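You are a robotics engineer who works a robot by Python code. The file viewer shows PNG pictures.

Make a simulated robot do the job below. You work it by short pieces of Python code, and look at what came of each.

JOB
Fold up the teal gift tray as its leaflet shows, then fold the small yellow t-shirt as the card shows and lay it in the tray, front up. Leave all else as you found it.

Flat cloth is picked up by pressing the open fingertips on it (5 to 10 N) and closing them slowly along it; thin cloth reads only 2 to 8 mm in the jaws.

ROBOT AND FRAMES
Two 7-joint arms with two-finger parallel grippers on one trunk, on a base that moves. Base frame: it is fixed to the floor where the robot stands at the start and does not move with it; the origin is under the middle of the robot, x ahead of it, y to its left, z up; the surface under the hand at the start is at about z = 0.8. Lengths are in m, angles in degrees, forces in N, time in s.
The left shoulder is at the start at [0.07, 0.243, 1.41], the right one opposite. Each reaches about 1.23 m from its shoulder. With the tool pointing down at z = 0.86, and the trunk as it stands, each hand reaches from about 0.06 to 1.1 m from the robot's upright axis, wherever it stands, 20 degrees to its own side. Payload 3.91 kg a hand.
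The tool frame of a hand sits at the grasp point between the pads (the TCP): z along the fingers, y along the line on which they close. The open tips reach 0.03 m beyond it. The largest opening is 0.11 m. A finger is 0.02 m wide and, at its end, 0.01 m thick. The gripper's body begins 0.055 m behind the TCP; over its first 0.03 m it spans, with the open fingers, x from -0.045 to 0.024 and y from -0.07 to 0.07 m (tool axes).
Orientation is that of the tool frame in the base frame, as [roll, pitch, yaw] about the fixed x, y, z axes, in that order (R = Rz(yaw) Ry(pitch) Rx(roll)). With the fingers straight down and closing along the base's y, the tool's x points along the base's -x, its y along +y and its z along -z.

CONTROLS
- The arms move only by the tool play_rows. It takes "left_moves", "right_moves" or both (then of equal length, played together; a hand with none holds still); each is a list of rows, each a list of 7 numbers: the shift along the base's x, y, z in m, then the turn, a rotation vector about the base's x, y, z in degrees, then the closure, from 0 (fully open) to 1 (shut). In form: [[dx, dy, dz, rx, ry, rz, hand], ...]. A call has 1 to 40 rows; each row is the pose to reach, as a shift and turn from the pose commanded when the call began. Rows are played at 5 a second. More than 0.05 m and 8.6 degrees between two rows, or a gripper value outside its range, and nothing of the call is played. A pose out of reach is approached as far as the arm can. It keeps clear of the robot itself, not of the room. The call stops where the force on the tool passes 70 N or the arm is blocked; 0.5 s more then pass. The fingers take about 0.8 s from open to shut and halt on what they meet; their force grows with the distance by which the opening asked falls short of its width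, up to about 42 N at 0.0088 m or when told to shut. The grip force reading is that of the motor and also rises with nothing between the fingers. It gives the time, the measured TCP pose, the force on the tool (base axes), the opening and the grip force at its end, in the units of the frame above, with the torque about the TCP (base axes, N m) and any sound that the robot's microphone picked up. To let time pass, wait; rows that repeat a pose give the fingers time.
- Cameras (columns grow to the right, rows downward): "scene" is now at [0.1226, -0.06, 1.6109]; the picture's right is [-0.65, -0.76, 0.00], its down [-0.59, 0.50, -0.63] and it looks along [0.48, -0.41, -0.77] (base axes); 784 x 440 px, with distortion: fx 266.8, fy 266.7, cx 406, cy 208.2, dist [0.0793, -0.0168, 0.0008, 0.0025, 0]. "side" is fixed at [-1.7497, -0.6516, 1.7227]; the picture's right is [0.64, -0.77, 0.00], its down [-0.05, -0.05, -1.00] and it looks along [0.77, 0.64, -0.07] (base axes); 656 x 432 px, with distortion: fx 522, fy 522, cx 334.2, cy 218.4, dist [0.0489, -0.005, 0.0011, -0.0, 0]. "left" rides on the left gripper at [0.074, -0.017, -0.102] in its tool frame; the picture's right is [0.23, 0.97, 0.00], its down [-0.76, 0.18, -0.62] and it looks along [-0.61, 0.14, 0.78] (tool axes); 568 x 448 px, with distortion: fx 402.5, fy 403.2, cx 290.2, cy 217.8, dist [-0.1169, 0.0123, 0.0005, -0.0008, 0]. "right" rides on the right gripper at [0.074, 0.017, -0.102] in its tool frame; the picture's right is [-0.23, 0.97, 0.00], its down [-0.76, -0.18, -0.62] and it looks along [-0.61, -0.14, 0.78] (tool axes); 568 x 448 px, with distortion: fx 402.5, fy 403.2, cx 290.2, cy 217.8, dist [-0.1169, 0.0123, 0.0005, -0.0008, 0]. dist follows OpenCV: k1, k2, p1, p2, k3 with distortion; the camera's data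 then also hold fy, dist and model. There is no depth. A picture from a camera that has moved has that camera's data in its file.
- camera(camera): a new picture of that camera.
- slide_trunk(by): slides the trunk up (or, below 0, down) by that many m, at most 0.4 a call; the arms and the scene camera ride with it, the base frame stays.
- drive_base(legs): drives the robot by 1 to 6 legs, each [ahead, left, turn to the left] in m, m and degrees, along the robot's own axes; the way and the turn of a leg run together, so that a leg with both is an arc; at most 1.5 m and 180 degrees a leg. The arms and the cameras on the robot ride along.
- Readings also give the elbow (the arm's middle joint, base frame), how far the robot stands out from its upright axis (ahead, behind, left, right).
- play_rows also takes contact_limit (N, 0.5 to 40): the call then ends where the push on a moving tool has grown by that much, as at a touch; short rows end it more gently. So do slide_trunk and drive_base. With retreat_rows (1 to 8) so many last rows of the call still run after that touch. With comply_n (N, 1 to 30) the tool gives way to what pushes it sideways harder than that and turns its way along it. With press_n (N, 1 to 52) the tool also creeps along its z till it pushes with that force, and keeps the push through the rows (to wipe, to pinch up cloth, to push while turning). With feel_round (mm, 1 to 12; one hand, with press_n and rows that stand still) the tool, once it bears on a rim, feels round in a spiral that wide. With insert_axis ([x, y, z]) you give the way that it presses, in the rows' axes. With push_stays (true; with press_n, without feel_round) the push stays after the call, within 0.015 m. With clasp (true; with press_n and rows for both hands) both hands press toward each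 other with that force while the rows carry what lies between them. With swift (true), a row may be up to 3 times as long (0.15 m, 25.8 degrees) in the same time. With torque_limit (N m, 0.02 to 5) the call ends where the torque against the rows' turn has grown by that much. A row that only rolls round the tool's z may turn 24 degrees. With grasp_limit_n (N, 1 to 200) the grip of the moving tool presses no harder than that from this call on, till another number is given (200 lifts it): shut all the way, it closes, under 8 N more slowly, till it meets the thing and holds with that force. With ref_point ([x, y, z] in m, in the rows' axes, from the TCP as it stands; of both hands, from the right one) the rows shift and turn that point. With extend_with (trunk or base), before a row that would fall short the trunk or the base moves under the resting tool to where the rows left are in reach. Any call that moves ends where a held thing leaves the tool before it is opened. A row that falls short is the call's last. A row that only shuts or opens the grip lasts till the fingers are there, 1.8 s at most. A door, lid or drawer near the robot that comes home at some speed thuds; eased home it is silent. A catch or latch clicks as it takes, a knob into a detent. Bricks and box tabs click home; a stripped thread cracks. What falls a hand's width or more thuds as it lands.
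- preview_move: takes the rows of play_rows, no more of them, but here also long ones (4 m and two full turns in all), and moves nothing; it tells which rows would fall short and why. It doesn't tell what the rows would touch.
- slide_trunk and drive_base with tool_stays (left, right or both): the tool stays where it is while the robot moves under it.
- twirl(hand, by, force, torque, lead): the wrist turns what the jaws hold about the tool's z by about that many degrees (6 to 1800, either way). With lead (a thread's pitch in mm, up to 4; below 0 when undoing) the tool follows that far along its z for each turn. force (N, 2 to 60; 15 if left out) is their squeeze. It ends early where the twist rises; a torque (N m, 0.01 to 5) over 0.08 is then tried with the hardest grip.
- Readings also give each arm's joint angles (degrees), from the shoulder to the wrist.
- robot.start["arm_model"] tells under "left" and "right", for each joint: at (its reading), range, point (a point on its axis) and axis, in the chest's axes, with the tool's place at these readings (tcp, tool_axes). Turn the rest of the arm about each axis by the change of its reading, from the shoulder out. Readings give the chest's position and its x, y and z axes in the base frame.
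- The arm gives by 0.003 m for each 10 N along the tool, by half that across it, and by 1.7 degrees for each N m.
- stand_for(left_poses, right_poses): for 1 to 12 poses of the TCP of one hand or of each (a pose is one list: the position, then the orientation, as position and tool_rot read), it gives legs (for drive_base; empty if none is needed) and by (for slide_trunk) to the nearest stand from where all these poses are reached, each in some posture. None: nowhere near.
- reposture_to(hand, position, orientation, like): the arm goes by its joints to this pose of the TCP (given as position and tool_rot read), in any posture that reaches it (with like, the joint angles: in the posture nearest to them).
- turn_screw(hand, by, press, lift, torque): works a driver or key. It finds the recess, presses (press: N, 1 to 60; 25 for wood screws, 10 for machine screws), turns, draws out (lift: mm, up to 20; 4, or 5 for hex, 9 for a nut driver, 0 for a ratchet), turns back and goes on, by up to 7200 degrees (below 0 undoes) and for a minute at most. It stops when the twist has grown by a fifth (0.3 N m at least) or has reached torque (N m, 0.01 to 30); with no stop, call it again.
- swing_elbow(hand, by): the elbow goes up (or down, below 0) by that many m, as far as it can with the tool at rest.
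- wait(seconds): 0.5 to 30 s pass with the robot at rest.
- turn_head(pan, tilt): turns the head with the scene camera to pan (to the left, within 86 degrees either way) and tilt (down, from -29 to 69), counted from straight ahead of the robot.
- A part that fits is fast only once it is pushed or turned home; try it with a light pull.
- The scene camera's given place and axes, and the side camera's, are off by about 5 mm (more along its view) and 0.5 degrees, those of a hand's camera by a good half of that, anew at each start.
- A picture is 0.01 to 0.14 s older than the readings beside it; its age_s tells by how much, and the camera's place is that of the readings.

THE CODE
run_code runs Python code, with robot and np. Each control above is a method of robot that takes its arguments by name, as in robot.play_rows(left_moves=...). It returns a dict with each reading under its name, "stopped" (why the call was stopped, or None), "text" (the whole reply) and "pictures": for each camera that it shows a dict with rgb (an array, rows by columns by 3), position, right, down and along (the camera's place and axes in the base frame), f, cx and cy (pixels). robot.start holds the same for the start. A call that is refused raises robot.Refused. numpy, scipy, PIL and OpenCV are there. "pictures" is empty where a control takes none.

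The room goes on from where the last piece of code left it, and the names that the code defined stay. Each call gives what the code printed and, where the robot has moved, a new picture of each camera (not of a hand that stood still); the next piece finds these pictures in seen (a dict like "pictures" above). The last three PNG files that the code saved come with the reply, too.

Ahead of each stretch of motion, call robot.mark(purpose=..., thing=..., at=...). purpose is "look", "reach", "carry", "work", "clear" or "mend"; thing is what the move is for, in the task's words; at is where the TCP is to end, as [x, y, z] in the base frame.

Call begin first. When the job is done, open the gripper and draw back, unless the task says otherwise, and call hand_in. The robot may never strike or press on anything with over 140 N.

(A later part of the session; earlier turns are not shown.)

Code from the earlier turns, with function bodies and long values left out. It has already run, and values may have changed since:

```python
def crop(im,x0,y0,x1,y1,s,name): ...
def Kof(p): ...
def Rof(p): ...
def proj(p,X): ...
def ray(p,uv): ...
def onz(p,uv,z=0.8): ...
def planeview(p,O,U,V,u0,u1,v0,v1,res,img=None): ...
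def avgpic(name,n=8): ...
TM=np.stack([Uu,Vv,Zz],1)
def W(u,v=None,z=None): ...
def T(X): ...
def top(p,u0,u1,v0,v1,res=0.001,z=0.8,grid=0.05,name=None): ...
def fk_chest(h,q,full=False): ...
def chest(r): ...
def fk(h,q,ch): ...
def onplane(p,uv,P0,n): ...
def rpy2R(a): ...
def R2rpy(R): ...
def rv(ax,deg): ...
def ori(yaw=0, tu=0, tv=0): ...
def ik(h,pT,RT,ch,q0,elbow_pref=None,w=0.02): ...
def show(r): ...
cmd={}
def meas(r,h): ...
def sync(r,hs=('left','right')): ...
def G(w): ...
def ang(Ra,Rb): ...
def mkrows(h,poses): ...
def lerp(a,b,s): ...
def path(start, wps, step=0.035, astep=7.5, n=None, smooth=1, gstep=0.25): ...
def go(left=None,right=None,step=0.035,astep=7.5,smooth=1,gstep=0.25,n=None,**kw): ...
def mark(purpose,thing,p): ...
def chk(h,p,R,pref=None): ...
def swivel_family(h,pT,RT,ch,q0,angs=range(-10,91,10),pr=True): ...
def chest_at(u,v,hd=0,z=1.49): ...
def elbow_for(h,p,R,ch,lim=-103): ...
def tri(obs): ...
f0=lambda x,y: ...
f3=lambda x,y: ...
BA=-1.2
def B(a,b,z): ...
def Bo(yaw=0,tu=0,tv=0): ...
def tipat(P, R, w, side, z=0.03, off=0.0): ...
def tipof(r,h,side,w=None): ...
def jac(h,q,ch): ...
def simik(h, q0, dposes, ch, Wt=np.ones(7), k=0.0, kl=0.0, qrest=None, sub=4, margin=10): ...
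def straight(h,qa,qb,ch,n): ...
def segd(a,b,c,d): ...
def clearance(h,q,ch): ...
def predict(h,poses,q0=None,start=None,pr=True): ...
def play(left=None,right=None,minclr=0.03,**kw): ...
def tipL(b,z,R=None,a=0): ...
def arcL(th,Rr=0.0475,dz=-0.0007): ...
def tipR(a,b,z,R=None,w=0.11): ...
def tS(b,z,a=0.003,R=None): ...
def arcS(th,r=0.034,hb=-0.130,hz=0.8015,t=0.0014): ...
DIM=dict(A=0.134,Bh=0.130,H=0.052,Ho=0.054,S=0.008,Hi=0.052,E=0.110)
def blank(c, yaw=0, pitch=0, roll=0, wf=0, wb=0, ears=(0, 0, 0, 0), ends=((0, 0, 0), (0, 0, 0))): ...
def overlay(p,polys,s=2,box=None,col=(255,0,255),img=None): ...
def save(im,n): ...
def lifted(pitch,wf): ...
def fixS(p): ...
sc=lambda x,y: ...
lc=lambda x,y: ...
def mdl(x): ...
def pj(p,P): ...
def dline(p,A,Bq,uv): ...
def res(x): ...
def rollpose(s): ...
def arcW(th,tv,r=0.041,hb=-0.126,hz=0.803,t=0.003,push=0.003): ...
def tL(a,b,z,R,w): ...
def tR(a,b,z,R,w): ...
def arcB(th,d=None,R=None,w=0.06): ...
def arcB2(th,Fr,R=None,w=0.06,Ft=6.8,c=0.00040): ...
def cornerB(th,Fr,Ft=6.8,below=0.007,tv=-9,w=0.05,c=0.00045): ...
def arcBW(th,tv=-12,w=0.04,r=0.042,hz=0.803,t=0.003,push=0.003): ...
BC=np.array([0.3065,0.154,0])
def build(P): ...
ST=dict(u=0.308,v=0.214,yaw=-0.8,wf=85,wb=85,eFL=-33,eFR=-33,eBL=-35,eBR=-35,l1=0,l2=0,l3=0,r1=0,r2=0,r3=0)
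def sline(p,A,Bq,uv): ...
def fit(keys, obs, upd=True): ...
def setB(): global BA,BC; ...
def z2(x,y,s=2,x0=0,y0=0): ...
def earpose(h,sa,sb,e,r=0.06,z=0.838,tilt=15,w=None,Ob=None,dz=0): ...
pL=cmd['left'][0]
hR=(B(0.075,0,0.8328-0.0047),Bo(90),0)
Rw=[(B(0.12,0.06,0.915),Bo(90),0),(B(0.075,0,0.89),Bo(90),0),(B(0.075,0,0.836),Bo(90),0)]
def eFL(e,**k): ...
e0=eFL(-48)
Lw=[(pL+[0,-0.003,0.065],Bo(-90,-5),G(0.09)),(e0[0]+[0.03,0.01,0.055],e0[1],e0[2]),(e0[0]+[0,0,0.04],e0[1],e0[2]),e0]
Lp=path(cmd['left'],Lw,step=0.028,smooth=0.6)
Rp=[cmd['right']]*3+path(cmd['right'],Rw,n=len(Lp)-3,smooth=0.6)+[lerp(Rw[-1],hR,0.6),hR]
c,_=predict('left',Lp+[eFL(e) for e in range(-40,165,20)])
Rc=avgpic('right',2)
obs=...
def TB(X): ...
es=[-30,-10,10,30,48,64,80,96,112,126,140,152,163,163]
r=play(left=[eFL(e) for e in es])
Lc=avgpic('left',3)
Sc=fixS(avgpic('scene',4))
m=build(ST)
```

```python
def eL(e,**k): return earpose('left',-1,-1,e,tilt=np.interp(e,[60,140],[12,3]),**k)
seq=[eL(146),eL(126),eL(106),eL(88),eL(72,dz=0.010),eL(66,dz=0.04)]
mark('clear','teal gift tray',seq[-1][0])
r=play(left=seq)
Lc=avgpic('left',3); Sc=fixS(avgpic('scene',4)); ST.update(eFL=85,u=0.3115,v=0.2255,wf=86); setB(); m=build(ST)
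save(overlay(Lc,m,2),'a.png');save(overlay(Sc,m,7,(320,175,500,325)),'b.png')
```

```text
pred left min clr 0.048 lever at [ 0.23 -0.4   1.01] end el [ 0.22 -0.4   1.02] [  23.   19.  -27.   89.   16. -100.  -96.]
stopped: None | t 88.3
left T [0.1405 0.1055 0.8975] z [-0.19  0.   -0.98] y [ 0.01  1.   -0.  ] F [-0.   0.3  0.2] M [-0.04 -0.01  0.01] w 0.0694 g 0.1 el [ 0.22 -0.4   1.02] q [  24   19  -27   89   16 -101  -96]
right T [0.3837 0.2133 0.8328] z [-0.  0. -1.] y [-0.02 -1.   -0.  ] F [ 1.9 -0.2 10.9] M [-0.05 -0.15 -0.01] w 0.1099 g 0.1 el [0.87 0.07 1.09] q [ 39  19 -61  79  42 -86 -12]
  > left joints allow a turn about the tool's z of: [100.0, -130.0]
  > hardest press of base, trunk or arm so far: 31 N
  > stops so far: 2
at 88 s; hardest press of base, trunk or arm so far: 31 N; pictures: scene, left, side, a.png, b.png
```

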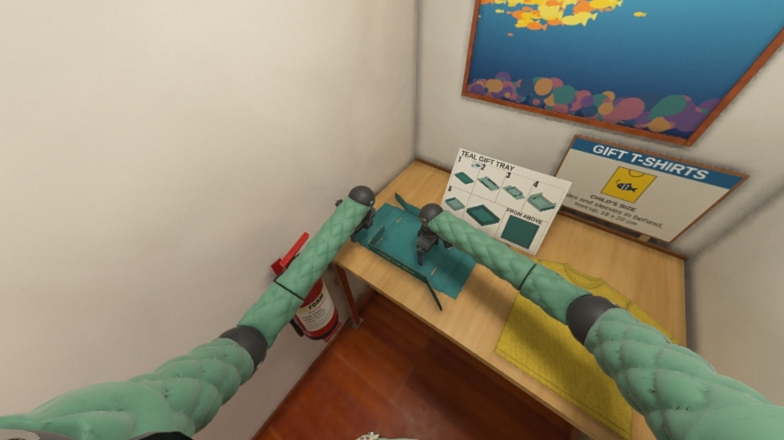

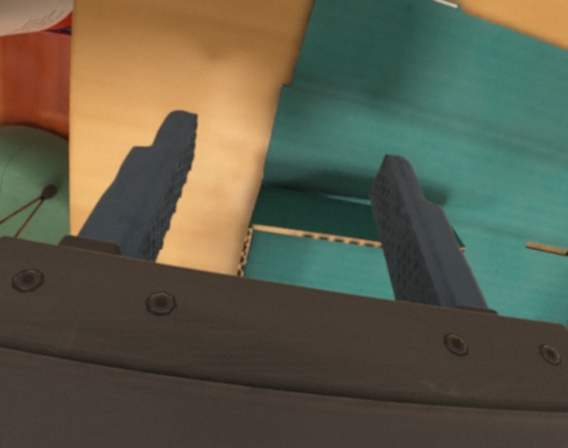

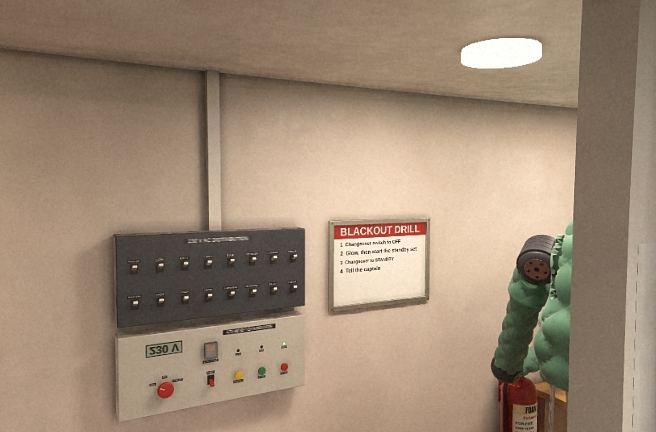

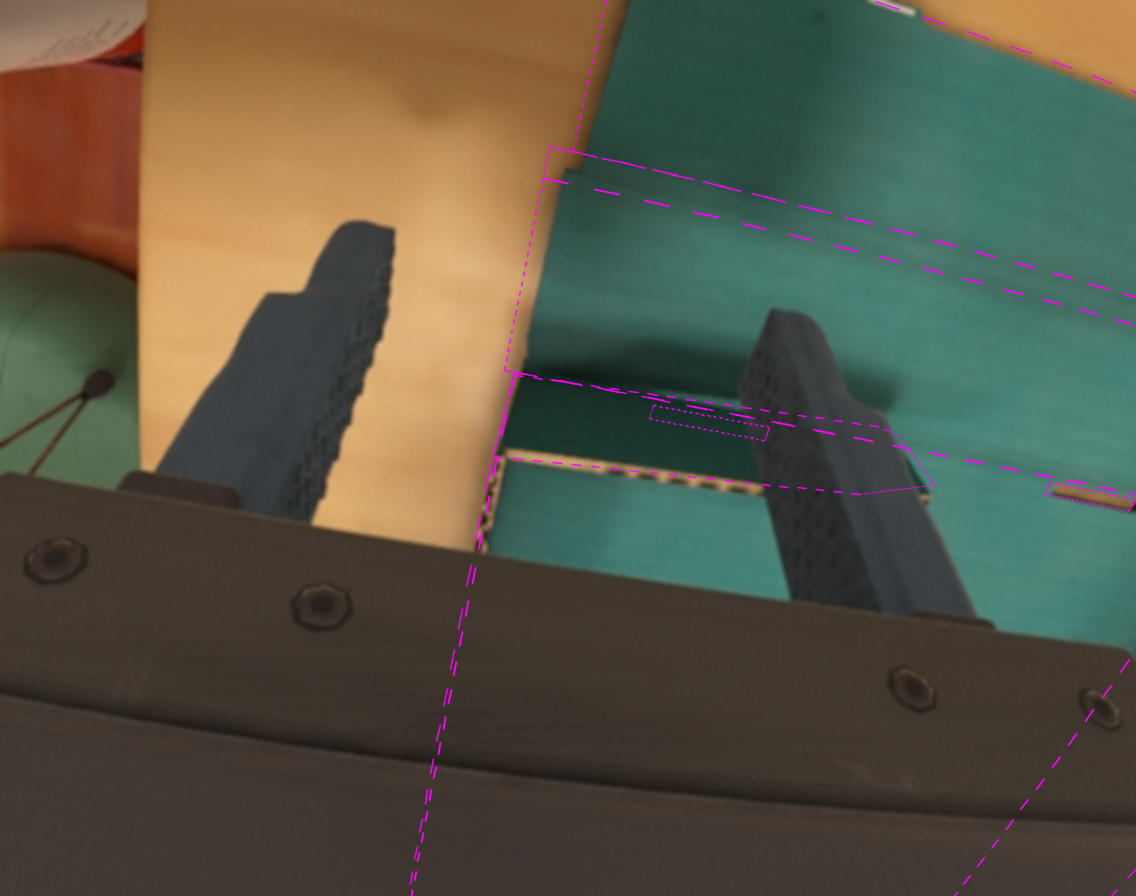

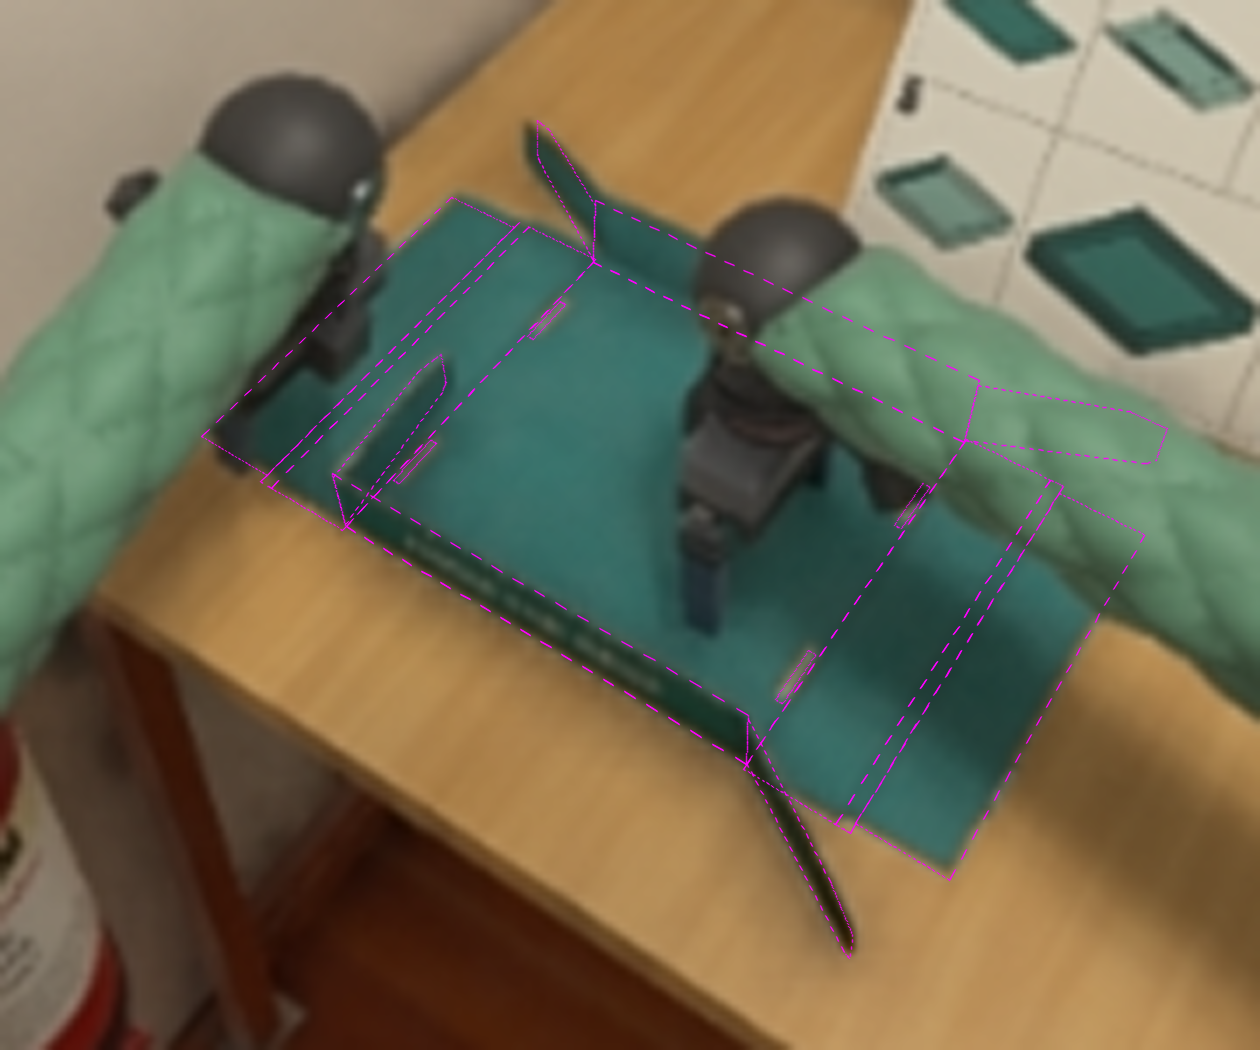

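```python
def earpose(h,sa,sb,e,r=0.06,z=0.838,tilt=15,w=None,Ob=None,dz=0,tv=0,w0=0.02):
    x=np.radians(e); d=np.array([sa*np.cos(x),-sb*np.sin(x)]); n=np.array([sa*np.sin(x),sb*np.cos(x)])
    hh=0.01*abs(n[0])+0.005*abs(n[1])
    c=np.array([sa*0.135,sb*0.1305])+r*d+(0.0015+hh)*n
    pad=c[1]+sb*0.005
    if w is None:
        if Ob is None: Ob=np.interp(e,[100,135],[0.143,0.1325])+0.012*np.tan(np.radians(abs(tv)))
        w=max(Ob-sb*pad,np.interp(e,[-40,0,45,70,110],[w0,0.025,0.06,0.07,0.0]))
    R=Bo(-90,-tilt,tv) if h=='left' else Bo(90,tilt,tv)
    yb=R[:,1]*(1 if h=='left' else -1)
    return (B(c[0],pad,z+dz)+sb*yb*w/2-0.02*R[:,2],R,G(w))
def eBL(e,**k): return earpose('left',-1,1,e,tilt=np.interp(e,[60,140],[10,0]),tv=np.interp(e,[-20,60,140],[28,18,2]),w0=0.014,**k)
e0=eBL(-52)
Lw=[(e0[0]+[0,-0.12,0.06],lerp(cmd['left'],e0,0.7)[1],G(0.03)),(e0[0]+[0,-0.005,0.05],e0[1],e0[2]),e0]
Lp=path(cmd['left'],Lw,step=0.035,smooth=0.5)
es=[-34,-12,10,30,48,64,80,96,112,126,140,152,163,163]
play(left=Lp+[eBL(e) for e in es],preview=True)
c,tr=predict('left',Lp+[eBL(e) for e in es]); print(tr[:,3].round())
```

```text
pred left min clr 0.055 lever at [ 0.22 -0.39  1.02] end el [ 0.31 -0.16  1.12] [ 45.  -2. -28.  44.  18. -84. -98.]
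every row is in reach
  pred left min clr 0.055 lever at [ 0.22 -0.39  1.02] end el [ 0.31 -0.16  1.12] [ 45.  -2. -28.  44.  18. -84. -98.]
[88. 85. 82. 79. 76. 72. 68. 62. 56. 49. 44. 40. 42. 46. 49. 50. 52. 54. 54. 53. 51. 49. 46. 45. 44. 44.]
at 88 s; hardest press of base, trunk or arm so far: 31 N; pictures: scene, side
```

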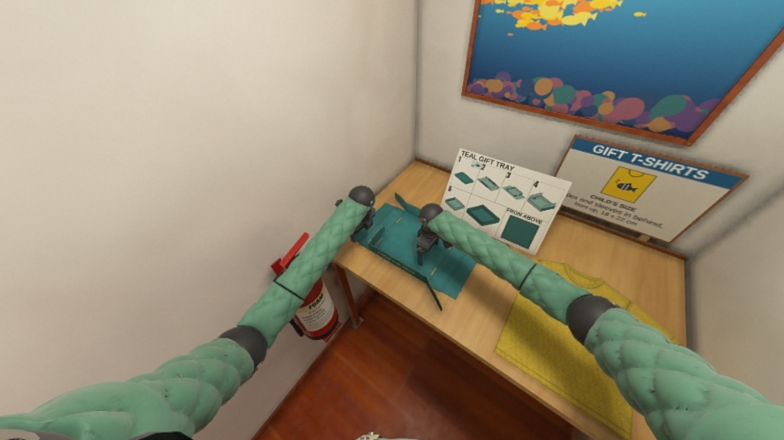

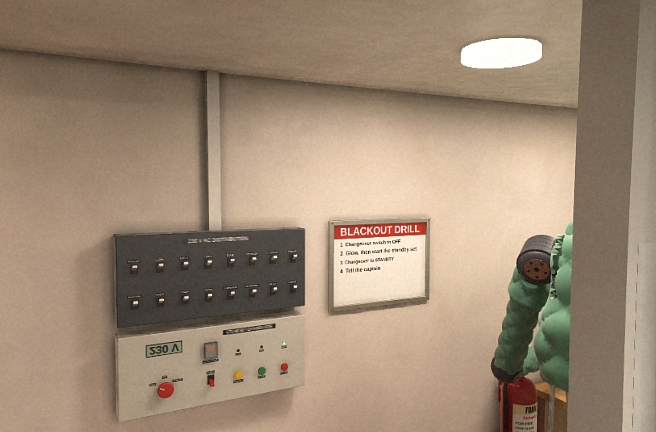

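```python
def eBL(e,**k): return earpose('left',-1,1,e,tilt=np.interp(e,[60,140],[10,0]),tv=np.interp(e,[-20,60,135],[18,10,0]),w0=0.014,**k)
e0=eBL(-52)
Lw=[(e0[0]+[0,-0.12,0.06],lerp(cmd['left'],e0,0.7)[1],G(0.03)),(e0[0]+[0,-0.002,0.05],e0[1],e0[2]),e0]
mark('reach','teal gift tray',e0[0])
r=play(left=path(cmd['left'],Lw,step=0.035,smooth=0.4),quiet=True)
Lc=avgpic('left',1); save(overlay(Lc,build(ST),2),'a.png')
F=np.array(r['left_wrist_force'])@TM; print(F,r['stopped'])
if abs(F[2])<1.2 and not r['stopped']:
    mark('work','teal gift tray',eBL(163)[0])
    r=play(left=[eBL(e) for e in es]); Ld=avgpic('left',1); save(Ld['rgb'],'c.png')
    seq=[eBL(146),eBL(126),eBL(106),eBL(88),eBL(72,dz=0.010),eBL(66,dz=0.045)]
    mark('clear','teal gift tray',seq[-1][0]); r=play(left=seq)
    Lc=avgpic('left',2); ST['eBL']=86; save(overlay(Lc,build(ST),2),'b.png')
```

```text
[-0.1472  0.3719  0.6   ] None
  pred left min clr 0.108 wallL at [ 0.27 -0.17  1.13] end el [ 0.31 -0.15  1.13] [ 46.  -2. -28.  43.  18. -85. -98.]
stopped: None | t 94.7
left T [0.2325 0.3474 0.8578] z [-0.  0. -1.] y [0.02 1.   0.  ] F [0.5 0.5 0.3] M [-0.02 -0.03  0.  ] w 0.0237 g 0.9 el [ 0.32 -0.15  1.13] q [ 46  -2 -28  43  18 -85 -99]
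right T [0.3843 0.2133 0.8328] z [-0.  0. -1.] y [-0.02 -1.   -0.  ] F [ 0.2 -1.6 11.1] M [-0.04 -0.08 -0.02] w 0.1098 g 0.1 el [0.87 0.07 1.09] q [ 39  19 -61  79  42 -86 -12]
  > left joints allow a turn about the tool's z of: [80.0, -230.0]
  > hardest press of base, trunk or arm so far: 31 N
  > stops so far: 2
  pred left min clr 0.112 lever at [ 0.27 -0.19  1.11] end el [ 0.26 -0.19  1.11] [ 44.   5. -29.  53.  15. -81. -98.]
stopped: None | t 96.7
left T [0.1442 0.3437 0.9083] z [-0.16  0.16 -0.97] y [0.01 0.99 0.16] F [-0.1  0.3  0.6] M [-0.05 -0.05  0.  ] w 0.068 g 0.0 el [ 0.27 -0.19  1.12] q [ 44   4 -28  54  14 -82 -98]
right T [0.3841 0.2134 0.8328] z [-0.  0. -1.] y [-0.01 -1.   -0.  ] F [ 1.4 -0.8 11.1] M [-0.04 -0.09  0.03] w 0.1099 g 0.0 el [0.87 0.07 1.09] q [ 39  19 -61  79  42 -86 -12]
  > left joints allow a turn about the tool's z of: [80.0, -200.0]
  > hardest press of base, trunk or arm so far: 31 N
  > stops so far: 2
at 97 s; hardest press of base, trunk or arm so far: 31 N; pictures: scene, left, side, a.png, c.png, b.png
```

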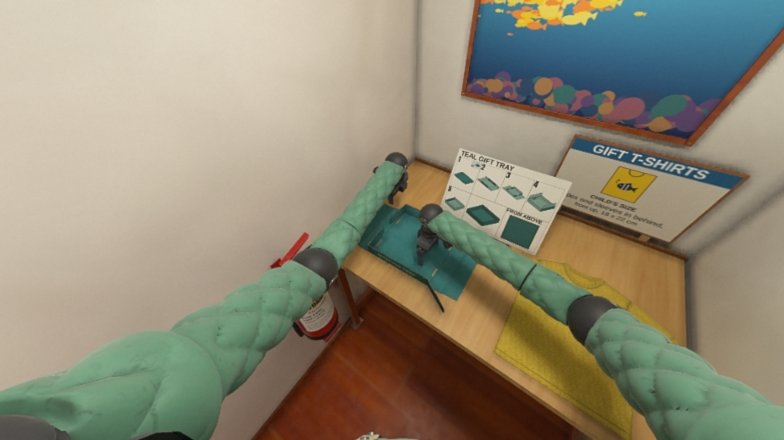

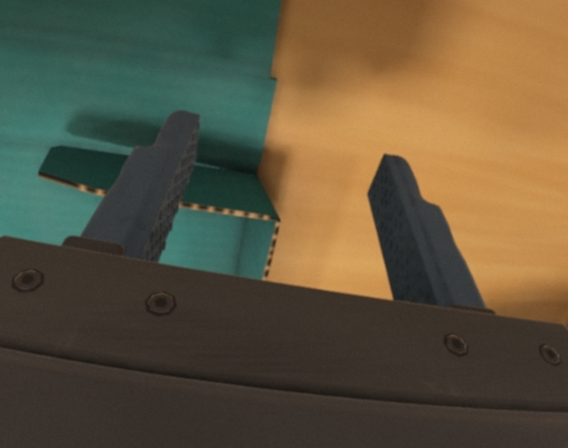

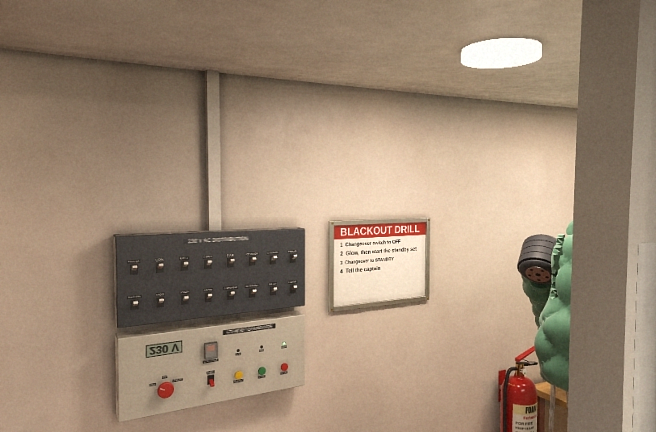

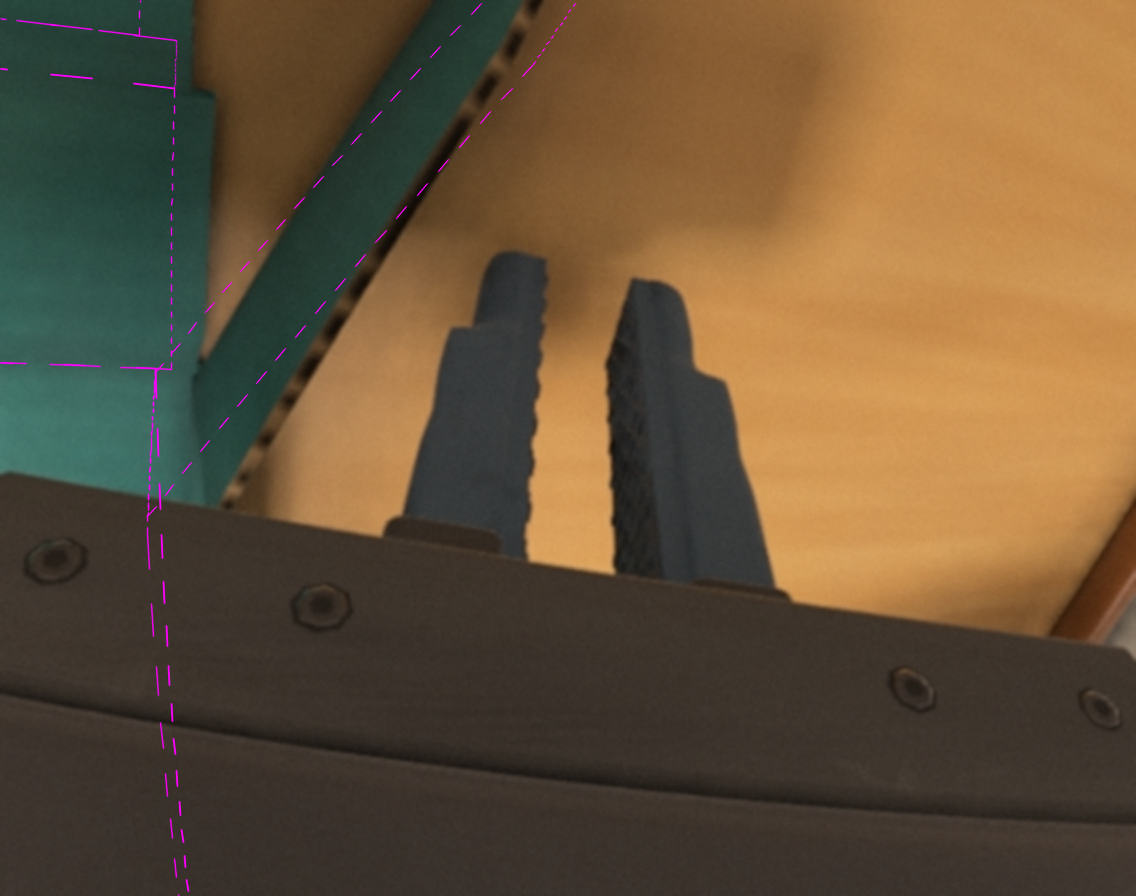

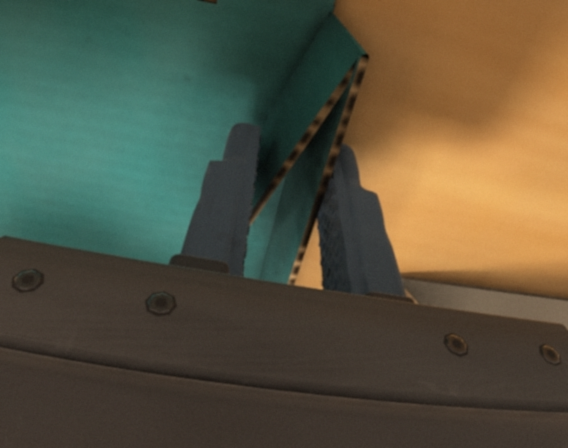

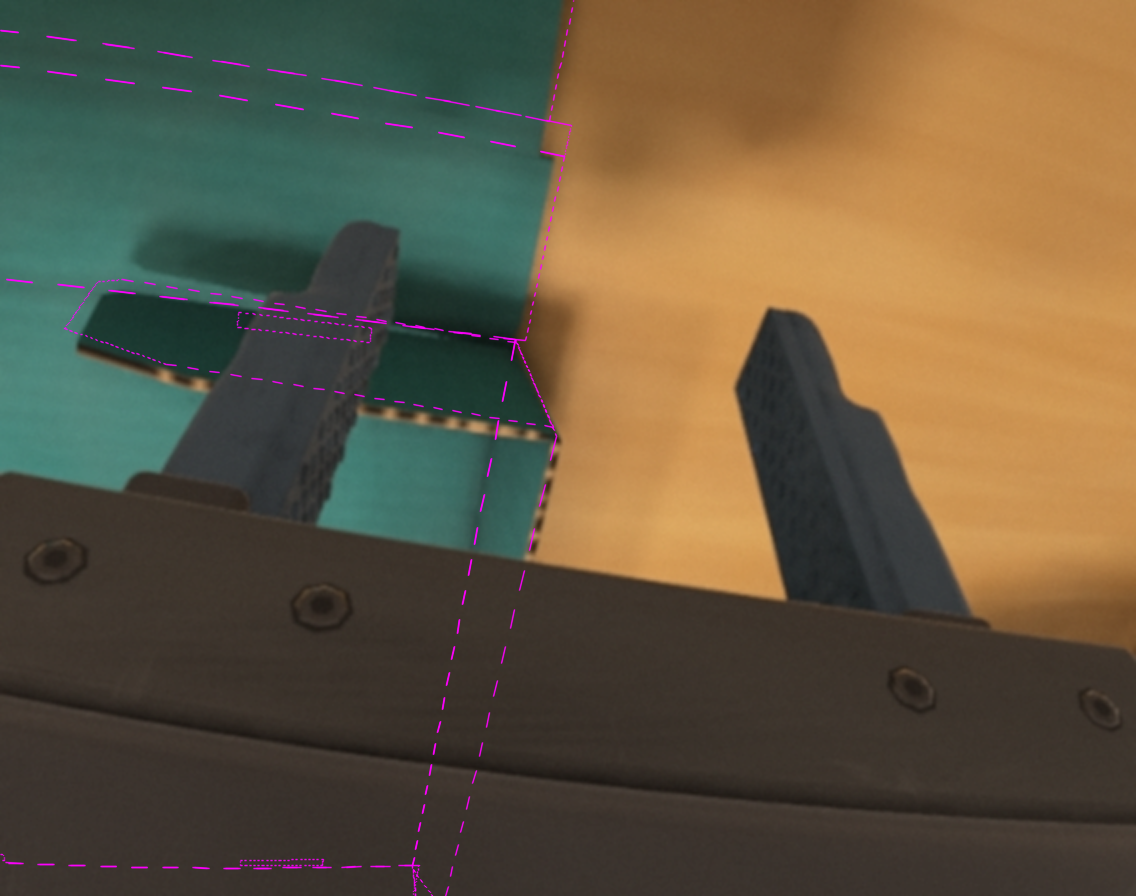

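```python
Rc=avgpic('right',2); Sc=fixS(avgpic('scene',4))
ST.update(u=0.313,v=0.2225); setB()
def eBR(e,**k): return earpose('right',1,1,e,tilt=0,tv=np.interp(e,[-20,60,135],[22,12,0]),w0=0.012,**k)
e0=eBR(-46)
hL=(B(-0.062,0,0.8328-0.0050),Bo(-90),0)
Lw=[(B(-0.10,0.05,0.905),Bo(-90),G(0.1)),(B(-0.062,0,0.895),Bo(-90),0),(B(-0.062,0,0.836),Bo(-90),0)]
pR=cmd['right'][0]
Rw=[(pR+[0.005,0,0.075],Bo(90),G(0.09)),(e0[0]+[0,-0.03,0.055],e0[1],e0[2]),(e0[0]+[0,-0.003,0.04],e0[1],e0[2])]
Rp=path(cmd['right'],Rw,step=0.03,smooth=0.4); Lp=[cmd['left']]+path(cmd['left'],Lw,n=len(Rp)-1,smooth=0.5)+[lerp(Lw[-1],hL,0.6),hL]
mark('reach','teal gift tray',e0[0])
r=play(left=Lp,right=Rp)
Rc=avgpic('right',2); Lc=avgpic('left',2); Sc=fixS(avgpic('scene',4)); m=build(ST)
save(overlay(Rc,m,2),'a.png'); save(overlay(Lc,m,2),'c.png'); save(overlay(Sc,m,7,(320,175,500,325)),'b.png')
```

```text
pred left min clr 0.113 lever at [ 0.27 -0.21  1.1 ] end el [ 0.3  -0.28  1.03] [ 30.   5. -28.  69.  18. -93. -95.]
  pred right min clr 0.175 wallR at [0.94 0.12 1.15] end el [0.94 0.13 1.15] [ 45.  29. -61.  80.  31. -78. -16.]
stopped: None | t 99.8
left T [0.2514 0.2231 0.8321] z [-0.  0. -1.] y [ 0.02  1.   -0.  ] F [ 0.2 -1.8  9.5] M [-0.12 -0.07 -0.02] w 0.1099 g 0.0 el [ 0.3  -0.28  1.03] q [ 30   6 -28  69  18 -94 -95]
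right T [0.4838 0.4025 0.8988] z [ 0.    0.38 -0.93] y [-0.01 -0.93 -0.38] F [-0.4 -0.1 -0.5] M [ 0.03 -0.05 -0.01] w 0.0118 g 0.1 el [0.94 0.13 1.15] q [ 45  29 -62  79  30 -78 -16]
  > left joints allow a turn about the tool's z of: [90.0, -110.0]
  > right joints allow a turn about the tool's z of: [230.0, -180.0]
  > hardest press of base, trunk or arm so far: 31 N
  > stops so far: 2
at 100 s; hardest press of base, trunk or arm so far: 31 N; pictures: scene, right, left, side, a.png, c.png, b.png
```

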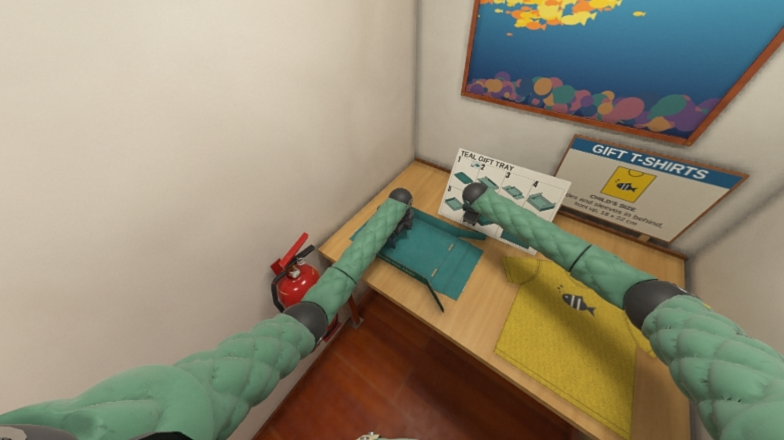

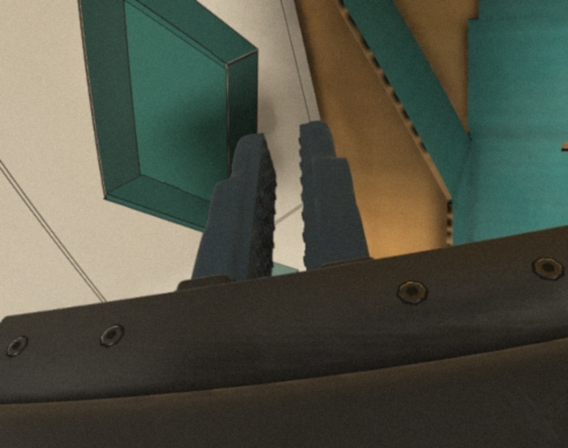

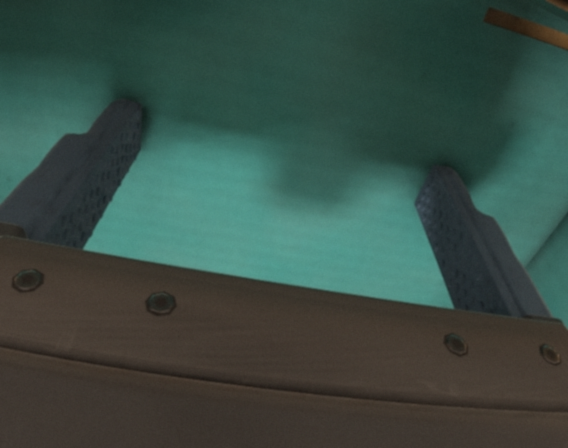

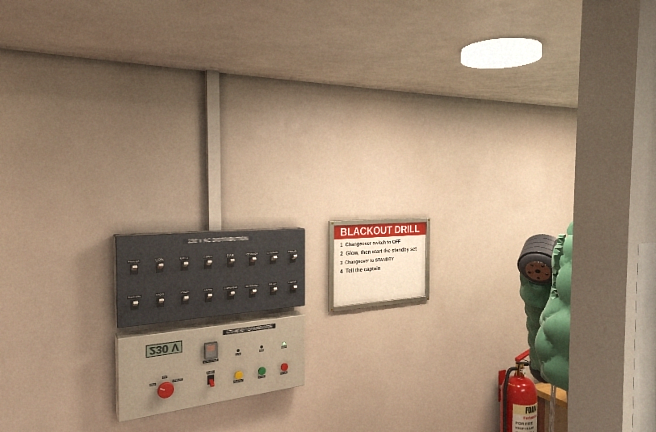

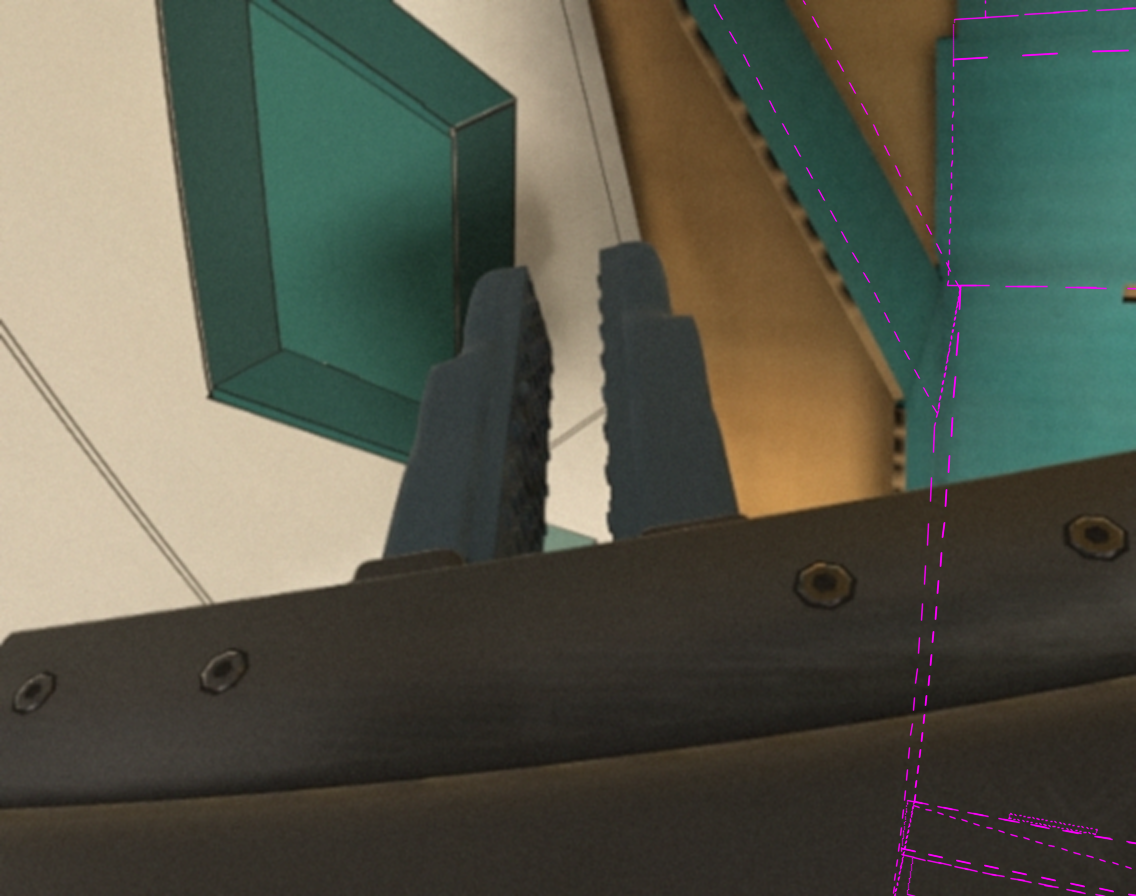

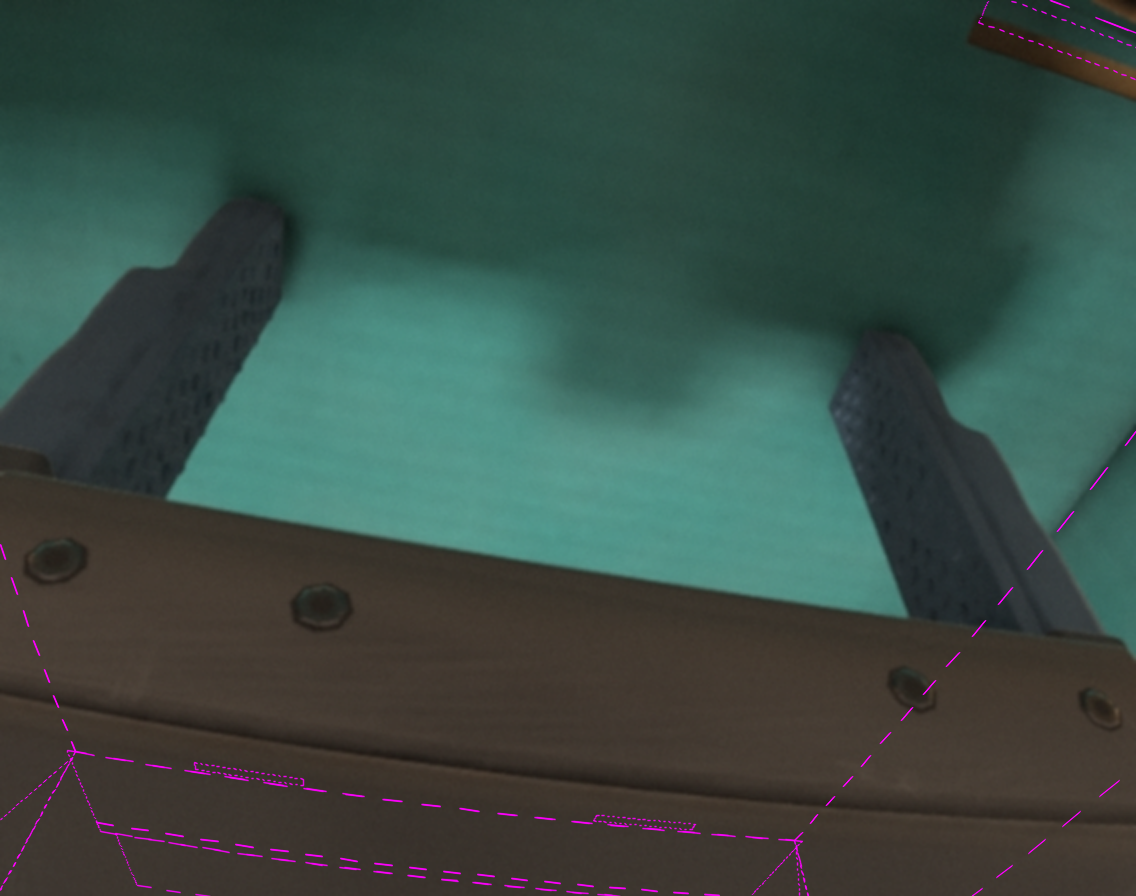

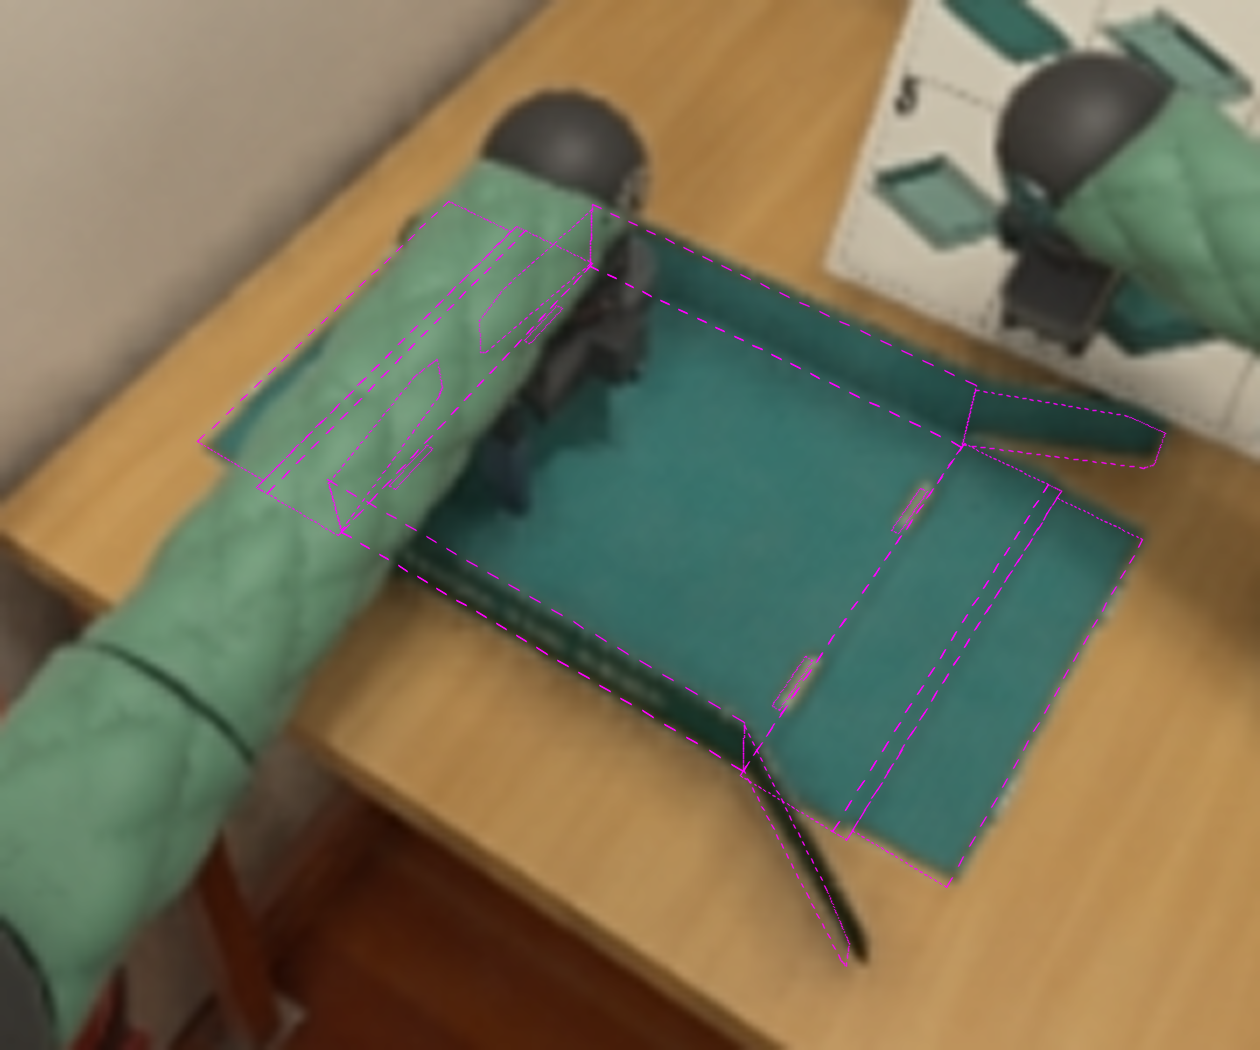

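```python
DIM.update(Ho=0.0545,S=0.0075,Hi=0.050,H=0.053)
obs=[(Rc,'wallB',(2,),z2(902,400),'p'),(Rc,'slot11',(1,2),z2(1124,293),'p'),(Rc,'outR',(2,),z2(936,39),'p'),(Lc,'slot-11',(0,),z2(968,41),'p'),(Rc,'earBR',(4,5),z2(690,0),'l'),(Lc,'wallB',(0,1),z2(1136,432),'l')]
fit(['u','v','yaw','wb','eBR'],obs)
def eBR(e,**k): return earpose('right',1,1,e,r=np.interp(e,[-30,30],[0.042,0.06]),tilt=0,tv=np.interp(e,[-20,60,135],[20,12,0]),w0=0.012,**k)
e0=eBR(-54); print(e0[0], e0[0]+e0[1]@np.array([0,-0.016,0.03]))
mark('reach','teal gift tray',e0[0])
r=play(right=path(cmd['right'],[(e0[0]+[0,0,0.025],e0[1],e0[2]),e0],step=0.015,smooth=0),quiet=True)
F=np.array(r['right_wrist_force'])@TM; print(F,r['stopped'])
Rc=avgpic('right',1); save(overlay(Rc,build(ST),2),'a.png')
if abs(F[2])<1.5 and not r['stopped']:
    mark('work','teal gift tray',eBR(163)[0])
    r=play(right=[eBR(e) for e in es]); Rd=avgpic('right',1); save(Rd['rgb'],'c.png')
    seq=[eBR(146),eBR(126),eBR(106),eBR(88),eBR(72,dz=0.010),eBR(66,dz=0.045)]
    mark('clear','teal gift tray',seq[-1][0]); r=play(right=seq)
    Rc=avgpic('right',2); ST['eBR']=86; save(overlay(Rc,build(ST),2),'b.png')
```

```text
{'u': 0.3175, 'v': 0.2241, 'yaw': 0.0784, 'wb': 82.8438, 'eBR': -24.6512} [-0.5  4.   3.3 -1.  -0.7  2.   0.2  3.2  0.   0.7]
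[0.4668 0.3999 0.8588] [0.4668 0.4252 0.8361]
[ 0.0175 -0.3157  0.2   ] None
  pred right min clr 0.153 wallR at [0.97 0.11 1.13] end el [0.84 0.11 1.13] [ 46.  18. -59.  66.  47. -84. -24.]
stopped: None | t 104.2
left T [0.251  0.2233 0.8321] z [-0.  0. -1.] y [ 0.02  1.   -0.  ] F [ 0.1 -1.1  9.5] M [-0.08 -0.07 -0.01] w 0.1099 g 0.1 el [ 0.3  -0.28  1.03] q [ 30   6 -28  69  18 -94 -95]
right T [0.3976 0.3447 0.8588] z [-0.  0. -1.] y [ 0. -1. -0.] F [-0.  -0.4  0.1] M [ 0.03 -0.04  0.01] w 0.023 g 0.5 el [0.84 0.11 1.13] q [ 46  18 -59  66  47 -84 -24]
  > right joints allow a turn about the tool's z of: [230.0, -150.0]
  > hardest press of base, trunk or arm so far: 31 N
  > stops so far: 2
  pred right min clr 0.166 wallR at [0.95 0.12 1.14] end el [0.95 0.12 1.14] [ 43.  30. -59.  85.  40. -85. -17.]
stopped: None | t 106.0
left T [0.2511 0.2233 0.8321] z [-0.  0. -1.] y [ 0.02  1.   -0.  ] F [-0.4 -1.7  9.4] M [-0.07 -0.05 -0.01] w 0.1099 g 0.1 el [ 0.3  -0.28  1.03] q [ 30   6 -28  69  18 -94 -95]
right T [0.4893 0.3395 0.91  ] z [-0.    0.2  -0.98] y [ 0.   -0.98 -0.2 ] F [-0.2  0.1 -0.1] M [-0.03 -0.02  0.01] w 0.0675 g 0.1 el [0.96 0.12 1.14] q [ 43  31 -60  86  40 -85 -16]
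  > right joints allow a turn about the tool's z of: [230.0, -170.0]
  > hardest press of base, trunk or arm so far: 31 N
  > stops so far: 2
at 106 s; hardest press of base, trunk or arm so far: 31 N; pictures: scene, right, side, a.png, c.png, b.png
```

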